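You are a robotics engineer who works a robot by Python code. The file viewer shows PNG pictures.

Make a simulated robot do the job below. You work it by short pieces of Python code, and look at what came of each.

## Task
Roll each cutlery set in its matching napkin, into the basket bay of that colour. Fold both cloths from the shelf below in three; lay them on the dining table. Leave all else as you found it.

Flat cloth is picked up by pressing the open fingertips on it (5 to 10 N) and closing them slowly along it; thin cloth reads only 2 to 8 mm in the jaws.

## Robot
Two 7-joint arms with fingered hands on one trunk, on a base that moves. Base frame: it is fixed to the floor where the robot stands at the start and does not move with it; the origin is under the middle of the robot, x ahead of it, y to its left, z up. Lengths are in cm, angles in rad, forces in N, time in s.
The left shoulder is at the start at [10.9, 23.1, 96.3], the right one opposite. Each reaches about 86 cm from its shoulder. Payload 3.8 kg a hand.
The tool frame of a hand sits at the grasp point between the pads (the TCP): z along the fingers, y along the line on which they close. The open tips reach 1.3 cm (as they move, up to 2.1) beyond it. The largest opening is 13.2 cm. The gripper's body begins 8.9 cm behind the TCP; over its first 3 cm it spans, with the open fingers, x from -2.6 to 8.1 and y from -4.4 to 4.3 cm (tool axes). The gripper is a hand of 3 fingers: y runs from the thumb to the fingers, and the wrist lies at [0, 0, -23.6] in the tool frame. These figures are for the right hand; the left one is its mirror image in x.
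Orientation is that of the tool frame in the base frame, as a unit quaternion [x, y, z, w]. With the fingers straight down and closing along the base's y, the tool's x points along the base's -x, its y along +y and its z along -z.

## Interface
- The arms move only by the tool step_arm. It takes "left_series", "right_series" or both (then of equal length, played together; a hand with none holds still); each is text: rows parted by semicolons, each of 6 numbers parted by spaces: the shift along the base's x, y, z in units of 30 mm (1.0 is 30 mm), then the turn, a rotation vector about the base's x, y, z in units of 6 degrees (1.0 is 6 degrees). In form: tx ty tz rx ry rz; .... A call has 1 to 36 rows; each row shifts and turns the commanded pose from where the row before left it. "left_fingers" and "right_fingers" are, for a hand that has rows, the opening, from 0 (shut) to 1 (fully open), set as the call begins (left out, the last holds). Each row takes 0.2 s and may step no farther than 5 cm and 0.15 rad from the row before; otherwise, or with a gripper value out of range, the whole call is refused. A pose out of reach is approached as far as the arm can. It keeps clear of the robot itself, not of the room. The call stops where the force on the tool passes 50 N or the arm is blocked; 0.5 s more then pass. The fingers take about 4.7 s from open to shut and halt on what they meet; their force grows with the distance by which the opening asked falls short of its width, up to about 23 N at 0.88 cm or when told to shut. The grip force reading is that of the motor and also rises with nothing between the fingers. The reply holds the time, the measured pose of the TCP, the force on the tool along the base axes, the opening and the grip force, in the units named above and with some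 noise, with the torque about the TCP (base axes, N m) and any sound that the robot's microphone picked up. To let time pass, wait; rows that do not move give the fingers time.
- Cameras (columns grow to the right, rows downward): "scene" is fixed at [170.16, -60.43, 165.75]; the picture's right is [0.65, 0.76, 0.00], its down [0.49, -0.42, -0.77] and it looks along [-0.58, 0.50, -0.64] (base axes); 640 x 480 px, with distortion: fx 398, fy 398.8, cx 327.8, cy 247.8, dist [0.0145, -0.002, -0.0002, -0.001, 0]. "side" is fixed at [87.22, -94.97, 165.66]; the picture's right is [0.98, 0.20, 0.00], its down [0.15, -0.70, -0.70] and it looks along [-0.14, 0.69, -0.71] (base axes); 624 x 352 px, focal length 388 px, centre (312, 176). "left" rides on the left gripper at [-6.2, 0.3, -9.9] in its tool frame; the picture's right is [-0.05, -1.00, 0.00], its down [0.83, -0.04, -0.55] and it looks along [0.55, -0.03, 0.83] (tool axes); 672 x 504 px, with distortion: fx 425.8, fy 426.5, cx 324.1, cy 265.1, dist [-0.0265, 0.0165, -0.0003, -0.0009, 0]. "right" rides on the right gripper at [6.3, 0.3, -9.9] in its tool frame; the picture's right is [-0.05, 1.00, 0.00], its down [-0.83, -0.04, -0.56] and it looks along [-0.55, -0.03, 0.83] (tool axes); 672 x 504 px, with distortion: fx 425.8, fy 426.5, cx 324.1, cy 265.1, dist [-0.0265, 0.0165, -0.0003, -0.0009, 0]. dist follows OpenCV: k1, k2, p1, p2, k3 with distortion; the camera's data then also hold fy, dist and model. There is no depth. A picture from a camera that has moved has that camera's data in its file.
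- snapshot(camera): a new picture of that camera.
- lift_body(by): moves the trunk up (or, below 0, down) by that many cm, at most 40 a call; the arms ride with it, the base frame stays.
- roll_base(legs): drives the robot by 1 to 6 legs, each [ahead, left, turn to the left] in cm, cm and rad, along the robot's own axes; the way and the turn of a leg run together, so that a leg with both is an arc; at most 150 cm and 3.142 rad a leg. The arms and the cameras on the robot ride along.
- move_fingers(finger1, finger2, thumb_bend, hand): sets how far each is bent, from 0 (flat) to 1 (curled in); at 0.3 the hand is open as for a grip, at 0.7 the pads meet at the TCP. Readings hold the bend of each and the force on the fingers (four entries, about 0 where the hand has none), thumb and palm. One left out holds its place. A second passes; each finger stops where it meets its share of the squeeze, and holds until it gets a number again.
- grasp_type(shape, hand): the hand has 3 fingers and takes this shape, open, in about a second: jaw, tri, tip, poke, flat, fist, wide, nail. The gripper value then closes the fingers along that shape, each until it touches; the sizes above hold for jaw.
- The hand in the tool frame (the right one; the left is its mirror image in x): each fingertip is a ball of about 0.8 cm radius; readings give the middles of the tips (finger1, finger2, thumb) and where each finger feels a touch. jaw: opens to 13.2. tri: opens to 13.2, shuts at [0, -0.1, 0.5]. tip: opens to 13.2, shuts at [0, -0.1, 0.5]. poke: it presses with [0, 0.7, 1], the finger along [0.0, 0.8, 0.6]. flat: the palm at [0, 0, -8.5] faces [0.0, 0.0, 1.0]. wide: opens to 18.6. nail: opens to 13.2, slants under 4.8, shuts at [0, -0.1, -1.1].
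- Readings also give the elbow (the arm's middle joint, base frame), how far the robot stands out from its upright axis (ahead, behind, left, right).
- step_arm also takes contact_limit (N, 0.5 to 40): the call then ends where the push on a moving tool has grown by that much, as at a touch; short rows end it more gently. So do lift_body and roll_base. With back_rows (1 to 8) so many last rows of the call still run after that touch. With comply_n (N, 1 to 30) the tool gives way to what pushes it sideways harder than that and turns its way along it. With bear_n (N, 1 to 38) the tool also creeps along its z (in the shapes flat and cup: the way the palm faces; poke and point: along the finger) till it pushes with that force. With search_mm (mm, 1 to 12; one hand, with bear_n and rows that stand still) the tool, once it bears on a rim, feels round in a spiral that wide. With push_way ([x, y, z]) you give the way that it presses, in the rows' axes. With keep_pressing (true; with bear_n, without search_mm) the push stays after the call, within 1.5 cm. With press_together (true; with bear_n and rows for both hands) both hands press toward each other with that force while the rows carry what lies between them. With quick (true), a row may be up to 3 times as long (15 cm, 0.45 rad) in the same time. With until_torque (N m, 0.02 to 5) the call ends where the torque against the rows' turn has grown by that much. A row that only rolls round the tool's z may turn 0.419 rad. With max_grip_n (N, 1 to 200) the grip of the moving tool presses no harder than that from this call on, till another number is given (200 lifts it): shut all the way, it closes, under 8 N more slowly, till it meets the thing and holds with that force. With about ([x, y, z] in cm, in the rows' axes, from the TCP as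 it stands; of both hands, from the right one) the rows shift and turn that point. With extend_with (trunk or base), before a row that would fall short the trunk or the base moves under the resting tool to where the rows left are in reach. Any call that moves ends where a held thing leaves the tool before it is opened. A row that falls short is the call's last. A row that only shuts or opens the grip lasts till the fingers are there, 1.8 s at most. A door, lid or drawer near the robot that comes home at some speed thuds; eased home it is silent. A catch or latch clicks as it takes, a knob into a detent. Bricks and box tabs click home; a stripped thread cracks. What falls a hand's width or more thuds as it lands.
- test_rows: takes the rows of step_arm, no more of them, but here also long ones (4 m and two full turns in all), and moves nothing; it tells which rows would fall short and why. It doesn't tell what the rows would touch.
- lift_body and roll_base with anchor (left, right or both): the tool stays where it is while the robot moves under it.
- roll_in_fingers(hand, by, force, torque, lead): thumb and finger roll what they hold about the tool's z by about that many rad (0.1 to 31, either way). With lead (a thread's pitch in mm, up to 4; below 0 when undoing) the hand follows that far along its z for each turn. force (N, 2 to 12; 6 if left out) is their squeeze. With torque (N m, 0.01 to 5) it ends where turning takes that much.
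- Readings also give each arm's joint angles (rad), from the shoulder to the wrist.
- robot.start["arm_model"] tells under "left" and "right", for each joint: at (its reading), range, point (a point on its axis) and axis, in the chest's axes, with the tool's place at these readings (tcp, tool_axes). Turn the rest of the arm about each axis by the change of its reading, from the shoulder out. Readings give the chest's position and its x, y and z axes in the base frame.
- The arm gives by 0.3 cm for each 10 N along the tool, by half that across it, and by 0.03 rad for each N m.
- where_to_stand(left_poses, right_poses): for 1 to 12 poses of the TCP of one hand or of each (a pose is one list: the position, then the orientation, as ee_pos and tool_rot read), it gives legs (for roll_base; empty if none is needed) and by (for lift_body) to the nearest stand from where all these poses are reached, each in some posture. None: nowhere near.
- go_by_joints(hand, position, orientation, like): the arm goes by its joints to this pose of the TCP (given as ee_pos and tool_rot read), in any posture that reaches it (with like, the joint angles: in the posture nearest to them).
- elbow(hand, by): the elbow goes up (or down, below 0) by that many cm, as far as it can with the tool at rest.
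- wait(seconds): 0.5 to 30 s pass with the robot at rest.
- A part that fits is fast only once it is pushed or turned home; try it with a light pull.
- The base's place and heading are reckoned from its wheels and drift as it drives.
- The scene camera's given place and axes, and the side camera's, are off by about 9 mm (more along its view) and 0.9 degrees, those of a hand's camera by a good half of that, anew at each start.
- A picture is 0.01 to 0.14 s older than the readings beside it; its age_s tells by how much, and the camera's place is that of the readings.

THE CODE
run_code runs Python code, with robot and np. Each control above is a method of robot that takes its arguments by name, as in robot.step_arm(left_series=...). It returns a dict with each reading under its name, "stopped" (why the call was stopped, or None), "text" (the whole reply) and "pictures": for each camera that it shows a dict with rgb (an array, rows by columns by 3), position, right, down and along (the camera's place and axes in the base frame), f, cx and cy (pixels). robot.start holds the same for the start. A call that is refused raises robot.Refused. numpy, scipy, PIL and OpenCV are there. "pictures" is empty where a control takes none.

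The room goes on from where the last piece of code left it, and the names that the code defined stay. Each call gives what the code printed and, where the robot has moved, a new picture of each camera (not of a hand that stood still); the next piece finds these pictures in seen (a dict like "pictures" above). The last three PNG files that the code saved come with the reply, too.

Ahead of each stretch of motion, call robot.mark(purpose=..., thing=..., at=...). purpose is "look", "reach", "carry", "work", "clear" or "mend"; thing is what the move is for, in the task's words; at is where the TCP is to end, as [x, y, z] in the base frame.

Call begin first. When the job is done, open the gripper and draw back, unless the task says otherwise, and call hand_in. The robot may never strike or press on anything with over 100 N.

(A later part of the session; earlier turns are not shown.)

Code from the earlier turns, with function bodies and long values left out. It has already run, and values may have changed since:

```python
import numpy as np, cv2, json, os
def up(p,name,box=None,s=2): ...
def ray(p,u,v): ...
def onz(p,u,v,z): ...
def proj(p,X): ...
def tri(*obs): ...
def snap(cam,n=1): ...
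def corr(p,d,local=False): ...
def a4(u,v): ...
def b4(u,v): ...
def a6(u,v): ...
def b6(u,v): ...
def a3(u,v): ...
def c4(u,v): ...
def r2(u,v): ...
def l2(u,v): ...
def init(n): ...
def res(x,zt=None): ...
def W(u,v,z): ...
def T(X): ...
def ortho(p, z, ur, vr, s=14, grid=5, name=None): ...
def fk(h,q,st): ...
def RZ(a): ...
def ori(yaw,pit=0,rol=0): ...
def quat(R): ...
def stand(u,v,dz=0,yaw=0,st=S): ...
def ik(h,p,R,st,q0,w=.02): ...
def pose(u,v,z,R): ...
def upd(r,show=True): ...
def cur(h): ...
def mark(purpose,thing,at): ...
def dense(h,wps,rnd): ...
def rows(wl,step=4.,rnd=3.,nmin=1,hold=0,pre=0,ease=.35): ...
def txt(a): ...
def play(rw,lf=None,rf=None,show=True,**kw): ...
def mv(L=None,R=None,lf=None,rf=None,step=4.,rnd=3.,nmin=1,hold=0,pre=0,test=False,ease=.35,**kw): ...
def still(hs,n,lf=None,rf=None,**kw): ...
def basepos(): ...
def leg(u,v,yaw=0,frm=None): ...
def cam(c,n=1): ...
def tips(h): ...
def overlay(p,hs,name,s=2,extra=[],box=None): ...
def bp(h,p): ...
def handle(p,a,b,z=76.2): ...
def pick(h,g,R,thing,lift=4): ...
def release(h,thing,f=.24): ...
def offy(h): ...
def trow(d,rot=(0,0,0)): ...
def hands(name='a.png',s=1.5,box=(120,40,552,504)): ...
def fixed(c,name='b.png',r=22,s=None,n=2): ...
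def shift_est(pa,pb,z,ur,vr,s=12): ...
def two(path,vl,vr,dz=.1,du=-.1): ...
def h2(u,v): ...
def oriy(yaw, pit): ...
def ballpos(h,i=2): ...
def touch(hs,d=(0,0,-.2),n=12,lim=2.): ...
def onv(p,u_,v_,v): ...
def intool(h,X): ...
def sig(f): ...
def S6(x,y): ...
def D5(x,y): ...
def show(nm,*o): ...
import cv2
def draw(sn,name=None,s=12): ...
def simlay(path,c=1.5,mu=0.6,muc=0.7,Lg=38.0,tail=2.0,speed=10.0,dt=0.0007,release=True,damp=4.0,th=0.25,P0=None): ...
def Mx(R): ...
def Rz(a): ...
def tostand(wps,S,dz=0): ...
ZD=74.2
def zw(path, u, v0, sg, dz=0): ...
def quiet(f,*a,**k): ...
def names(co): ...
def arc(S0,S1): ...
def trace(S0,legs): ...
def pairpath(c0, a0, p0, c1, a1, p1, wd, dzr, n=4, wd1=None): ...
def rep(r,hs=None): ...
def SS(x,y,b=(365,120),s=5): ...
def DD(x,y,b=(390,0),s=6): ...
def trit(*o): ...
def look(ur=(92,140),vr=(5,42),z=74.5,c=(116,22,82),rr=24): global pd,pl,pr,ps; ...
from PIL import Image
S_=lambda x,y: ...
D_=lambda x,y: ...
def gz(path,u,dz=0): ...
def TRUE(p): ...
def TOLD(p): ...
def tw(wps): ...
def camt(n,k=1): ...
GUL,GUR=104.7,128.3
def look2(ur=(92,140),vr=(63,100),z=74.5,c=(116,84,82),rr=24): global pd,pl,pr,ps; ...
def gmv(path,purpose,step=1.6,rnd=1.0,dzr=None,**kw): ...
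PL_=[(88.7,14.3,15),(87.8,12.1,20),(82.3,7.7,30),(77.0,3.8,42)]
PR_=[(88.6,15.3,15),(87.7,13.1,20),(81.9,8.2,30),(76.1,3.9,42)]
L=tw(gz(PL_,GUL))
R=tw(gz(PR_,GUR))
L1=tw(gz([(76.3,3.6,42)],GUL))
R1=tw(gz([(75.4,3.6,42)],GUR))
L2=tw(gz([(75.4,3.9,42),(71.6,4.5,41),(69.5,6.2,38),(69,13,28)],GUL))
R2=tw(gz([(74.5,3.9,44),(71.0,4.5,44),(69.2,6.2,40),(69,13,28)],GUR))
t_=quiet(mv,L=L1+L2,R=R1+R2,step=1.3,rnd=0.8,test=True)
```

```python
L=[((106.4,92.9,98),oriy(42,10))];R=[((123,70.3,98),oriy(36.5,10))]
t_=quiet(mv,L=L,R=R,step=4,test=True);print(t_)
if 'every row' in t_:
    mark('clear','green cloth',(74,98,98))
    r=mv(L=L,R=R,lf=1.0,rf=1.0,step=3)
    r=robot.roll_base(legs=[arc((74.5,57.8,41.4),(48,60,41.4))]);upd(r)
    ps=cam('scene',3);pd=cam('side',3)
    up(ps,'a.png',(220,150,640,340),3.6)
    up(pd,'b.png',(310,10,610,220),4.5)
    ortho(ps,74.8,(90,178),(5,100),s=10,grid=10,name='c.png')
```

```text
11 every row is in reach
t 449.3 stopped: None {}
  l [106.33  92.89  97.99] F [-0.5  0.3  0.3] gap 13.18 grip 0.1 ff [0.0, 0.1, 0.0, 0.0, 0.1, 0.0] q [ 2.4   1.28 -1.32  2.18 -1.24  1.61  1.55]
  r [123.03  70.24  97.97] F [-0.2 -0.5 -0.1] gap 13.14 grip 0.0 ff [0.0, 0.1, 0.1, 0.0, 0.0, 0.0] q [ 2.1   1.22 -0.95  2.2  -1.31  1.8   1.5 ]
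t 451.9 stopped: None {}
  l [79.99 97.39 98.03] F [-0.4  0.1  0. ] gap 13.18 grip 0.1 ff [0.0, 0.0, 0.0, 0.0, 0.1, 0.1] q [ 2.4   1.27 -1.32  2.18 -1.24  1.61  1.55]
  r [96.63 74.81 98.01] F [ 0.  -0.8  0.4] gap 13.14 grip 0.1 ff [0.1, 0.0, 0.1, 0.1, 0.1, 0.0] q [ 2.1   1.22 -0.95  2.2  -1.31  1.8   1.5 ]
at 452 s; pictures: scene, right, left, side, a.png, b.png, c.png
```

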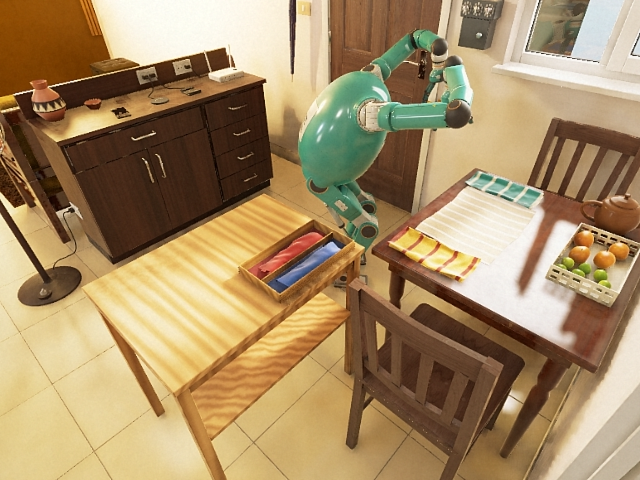

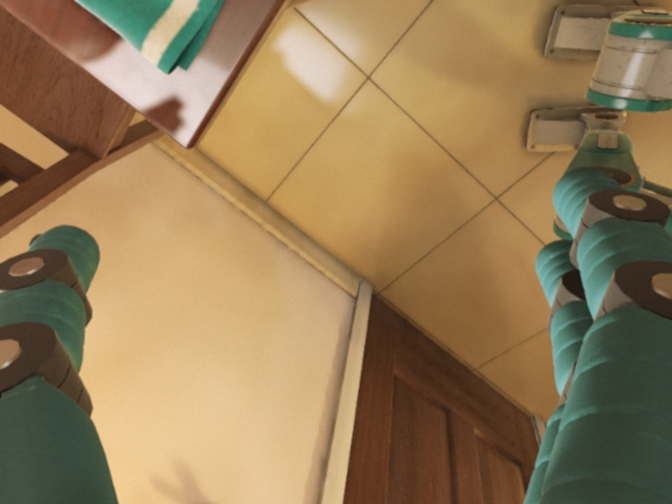

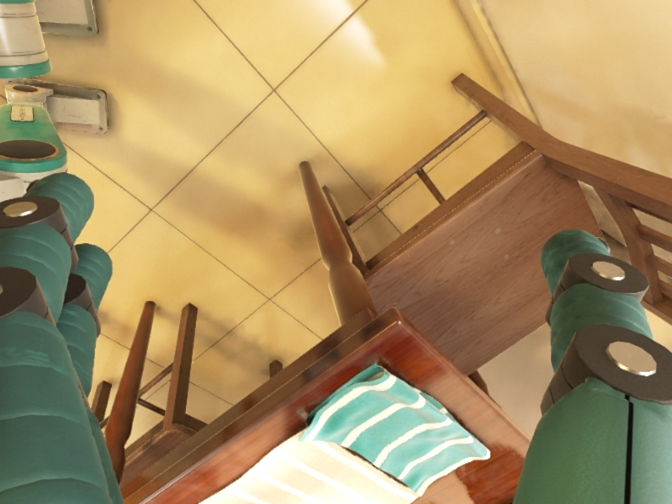

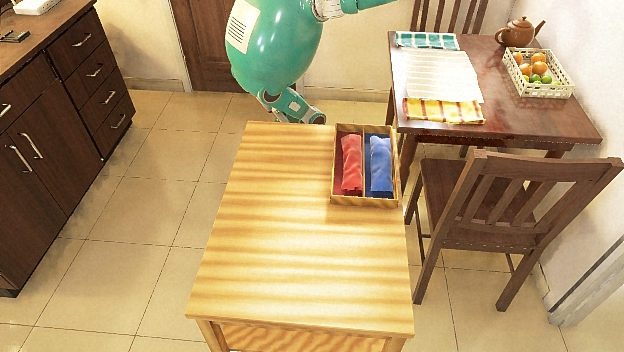

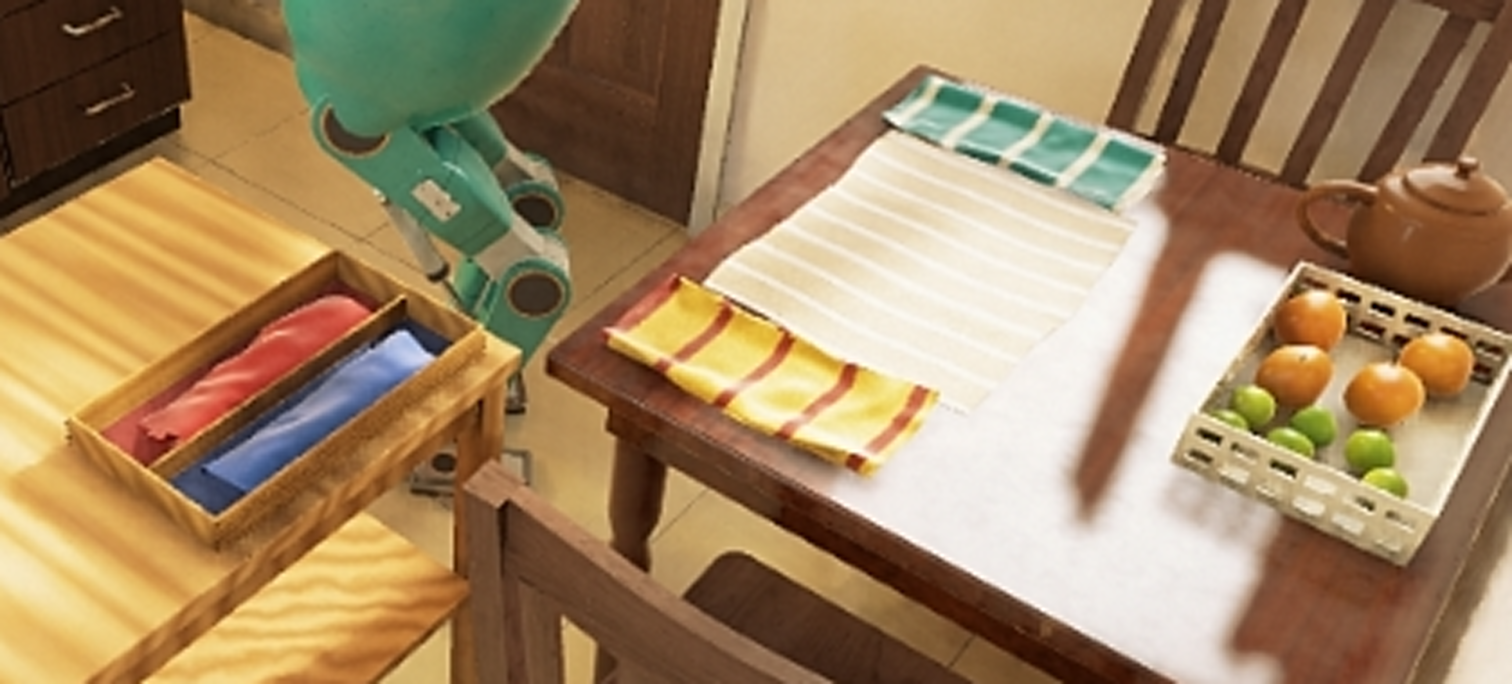

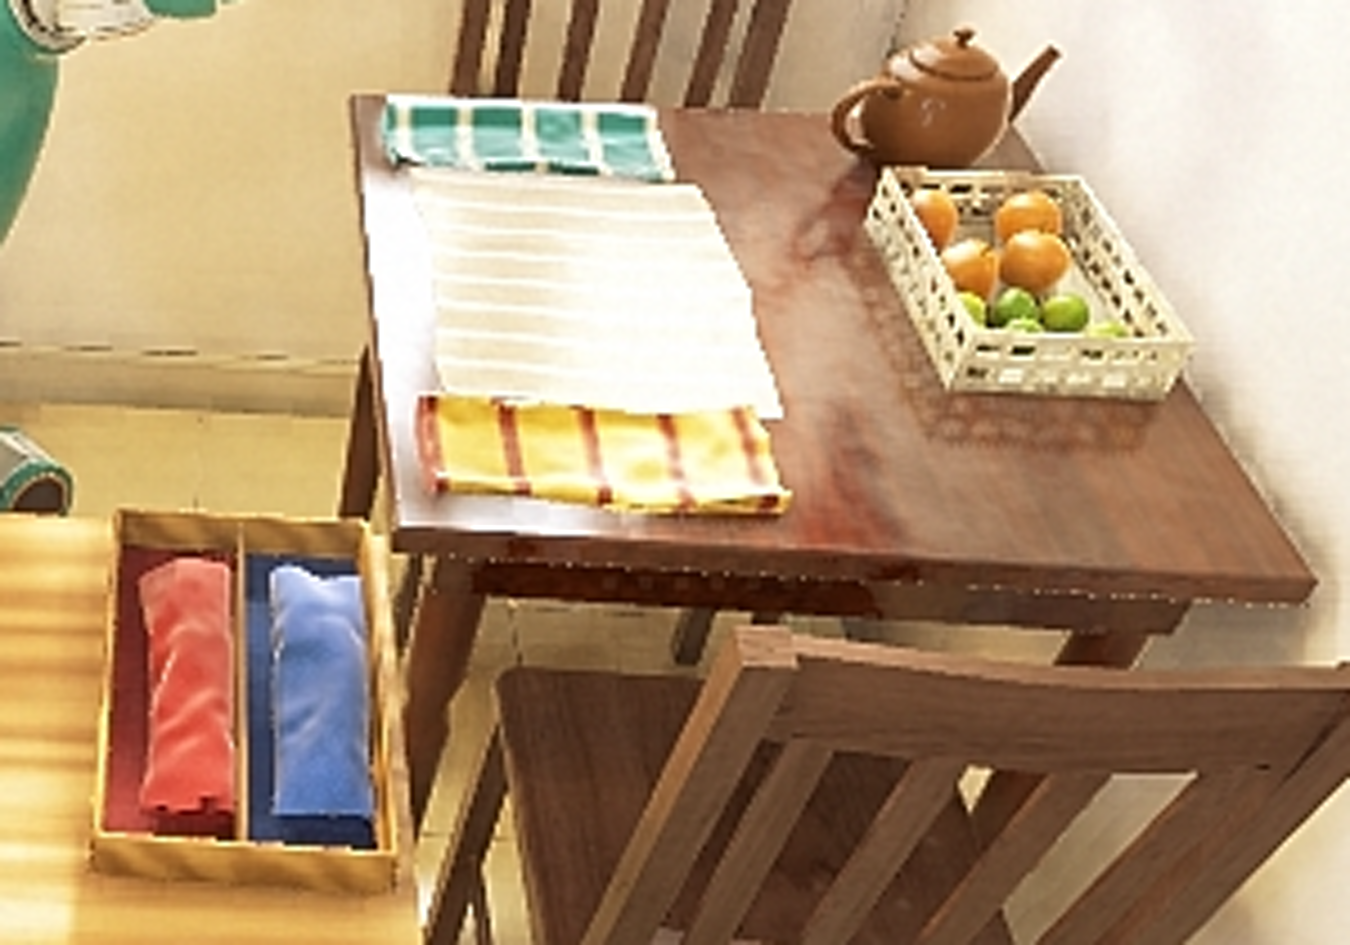

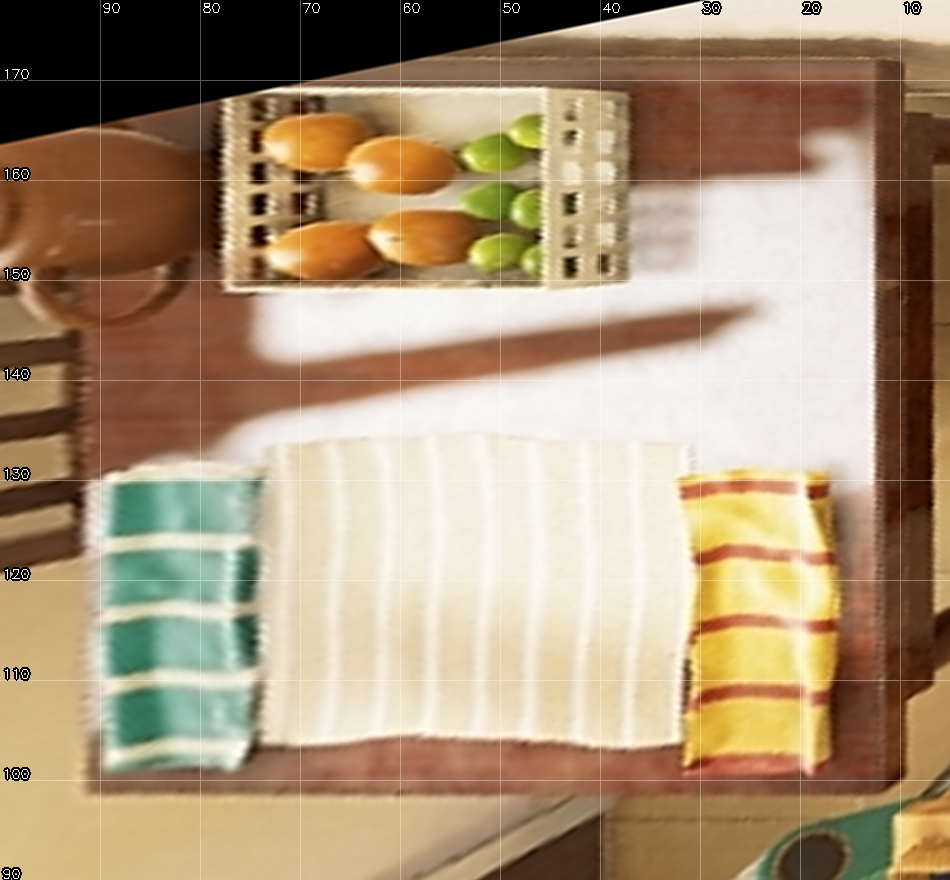

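```python
s0=robot.start['pictures']
A=np.hstack([s0['scene']['rgb'],ps['rgb']]).astype(np.uint8)
Image.fromarray(A).resize((1664,624),Image.LANCZOS).save('a.png')
B_=np.hstack([s0['side']['rgb'],pd['rgb']]).astype(np.uint8)
Image.fromarray(B_).resize((1664,469),Image.LANCZOS).save('b.png')
g=lambda x:cv2.GaussianBlur(cv2.cvtColor(np.uint8(x),cv2.COLOR_RGB2GRAY),(3,3),0).astype(float)
d=np.clip(np.abs(g(s0['scene']['rgb'])-g(ps['rgb']))*4,0,255).astype(np.uint8)
Image.fromarray(d).resize((1280,960)).save('c.png')
```

```text
at 452 s; pictures: a.png, b.png, c.png
```

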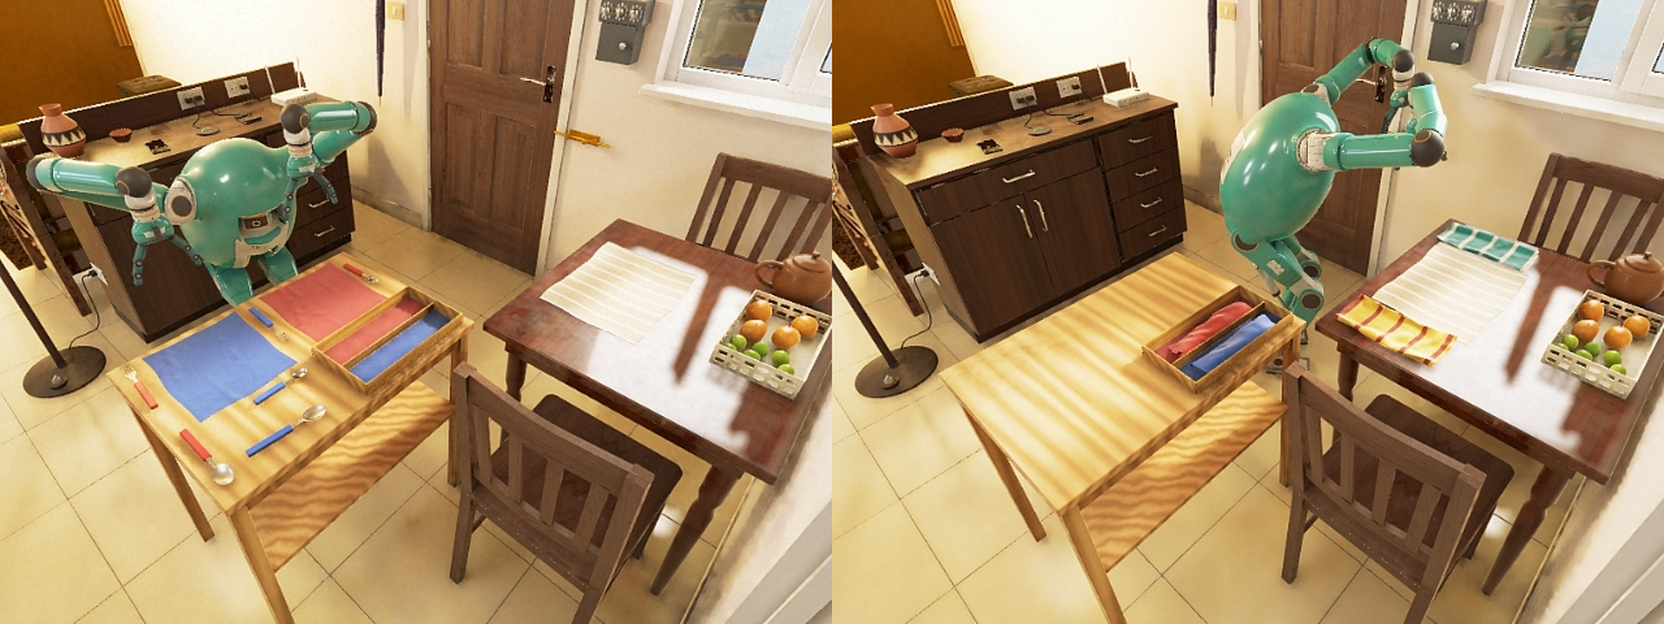

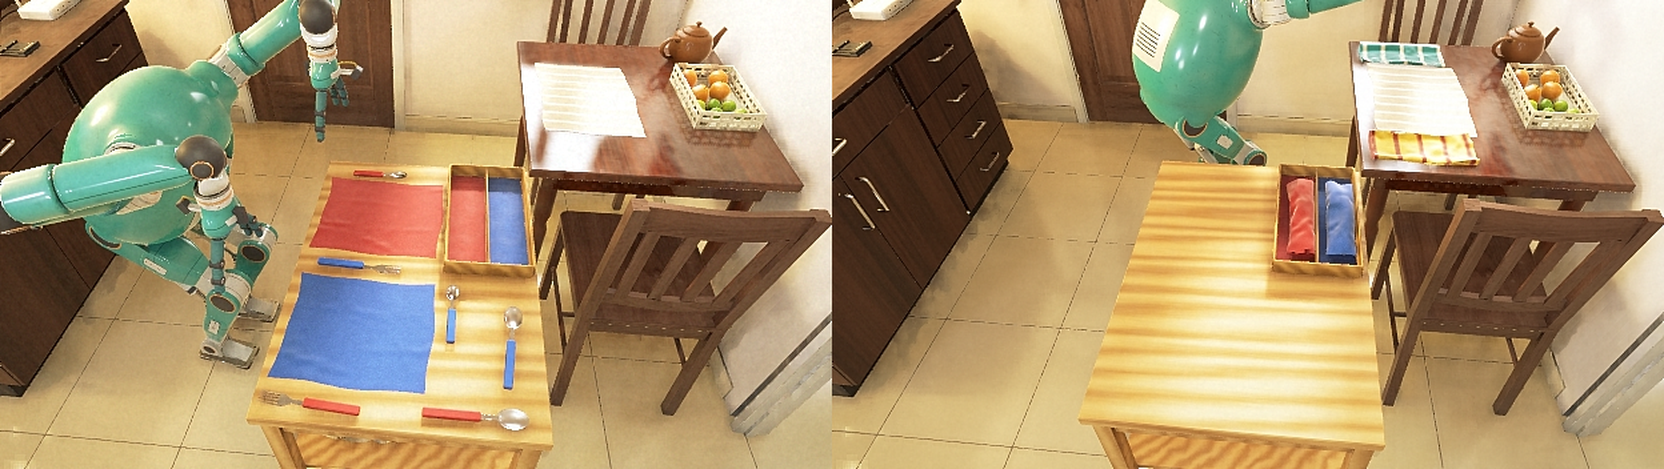

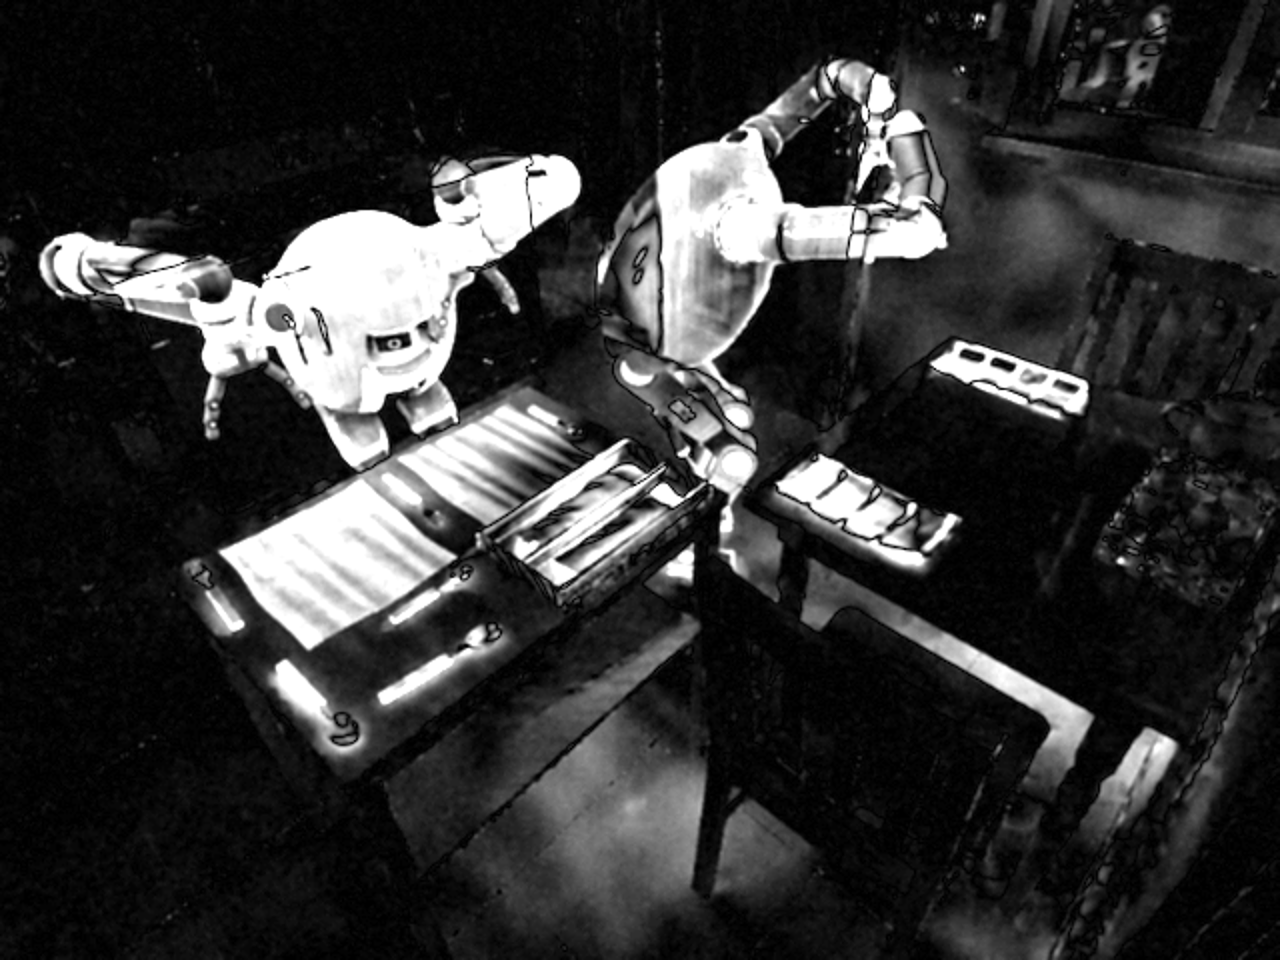

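Request:
hand_in()

```text
Handed in.
```

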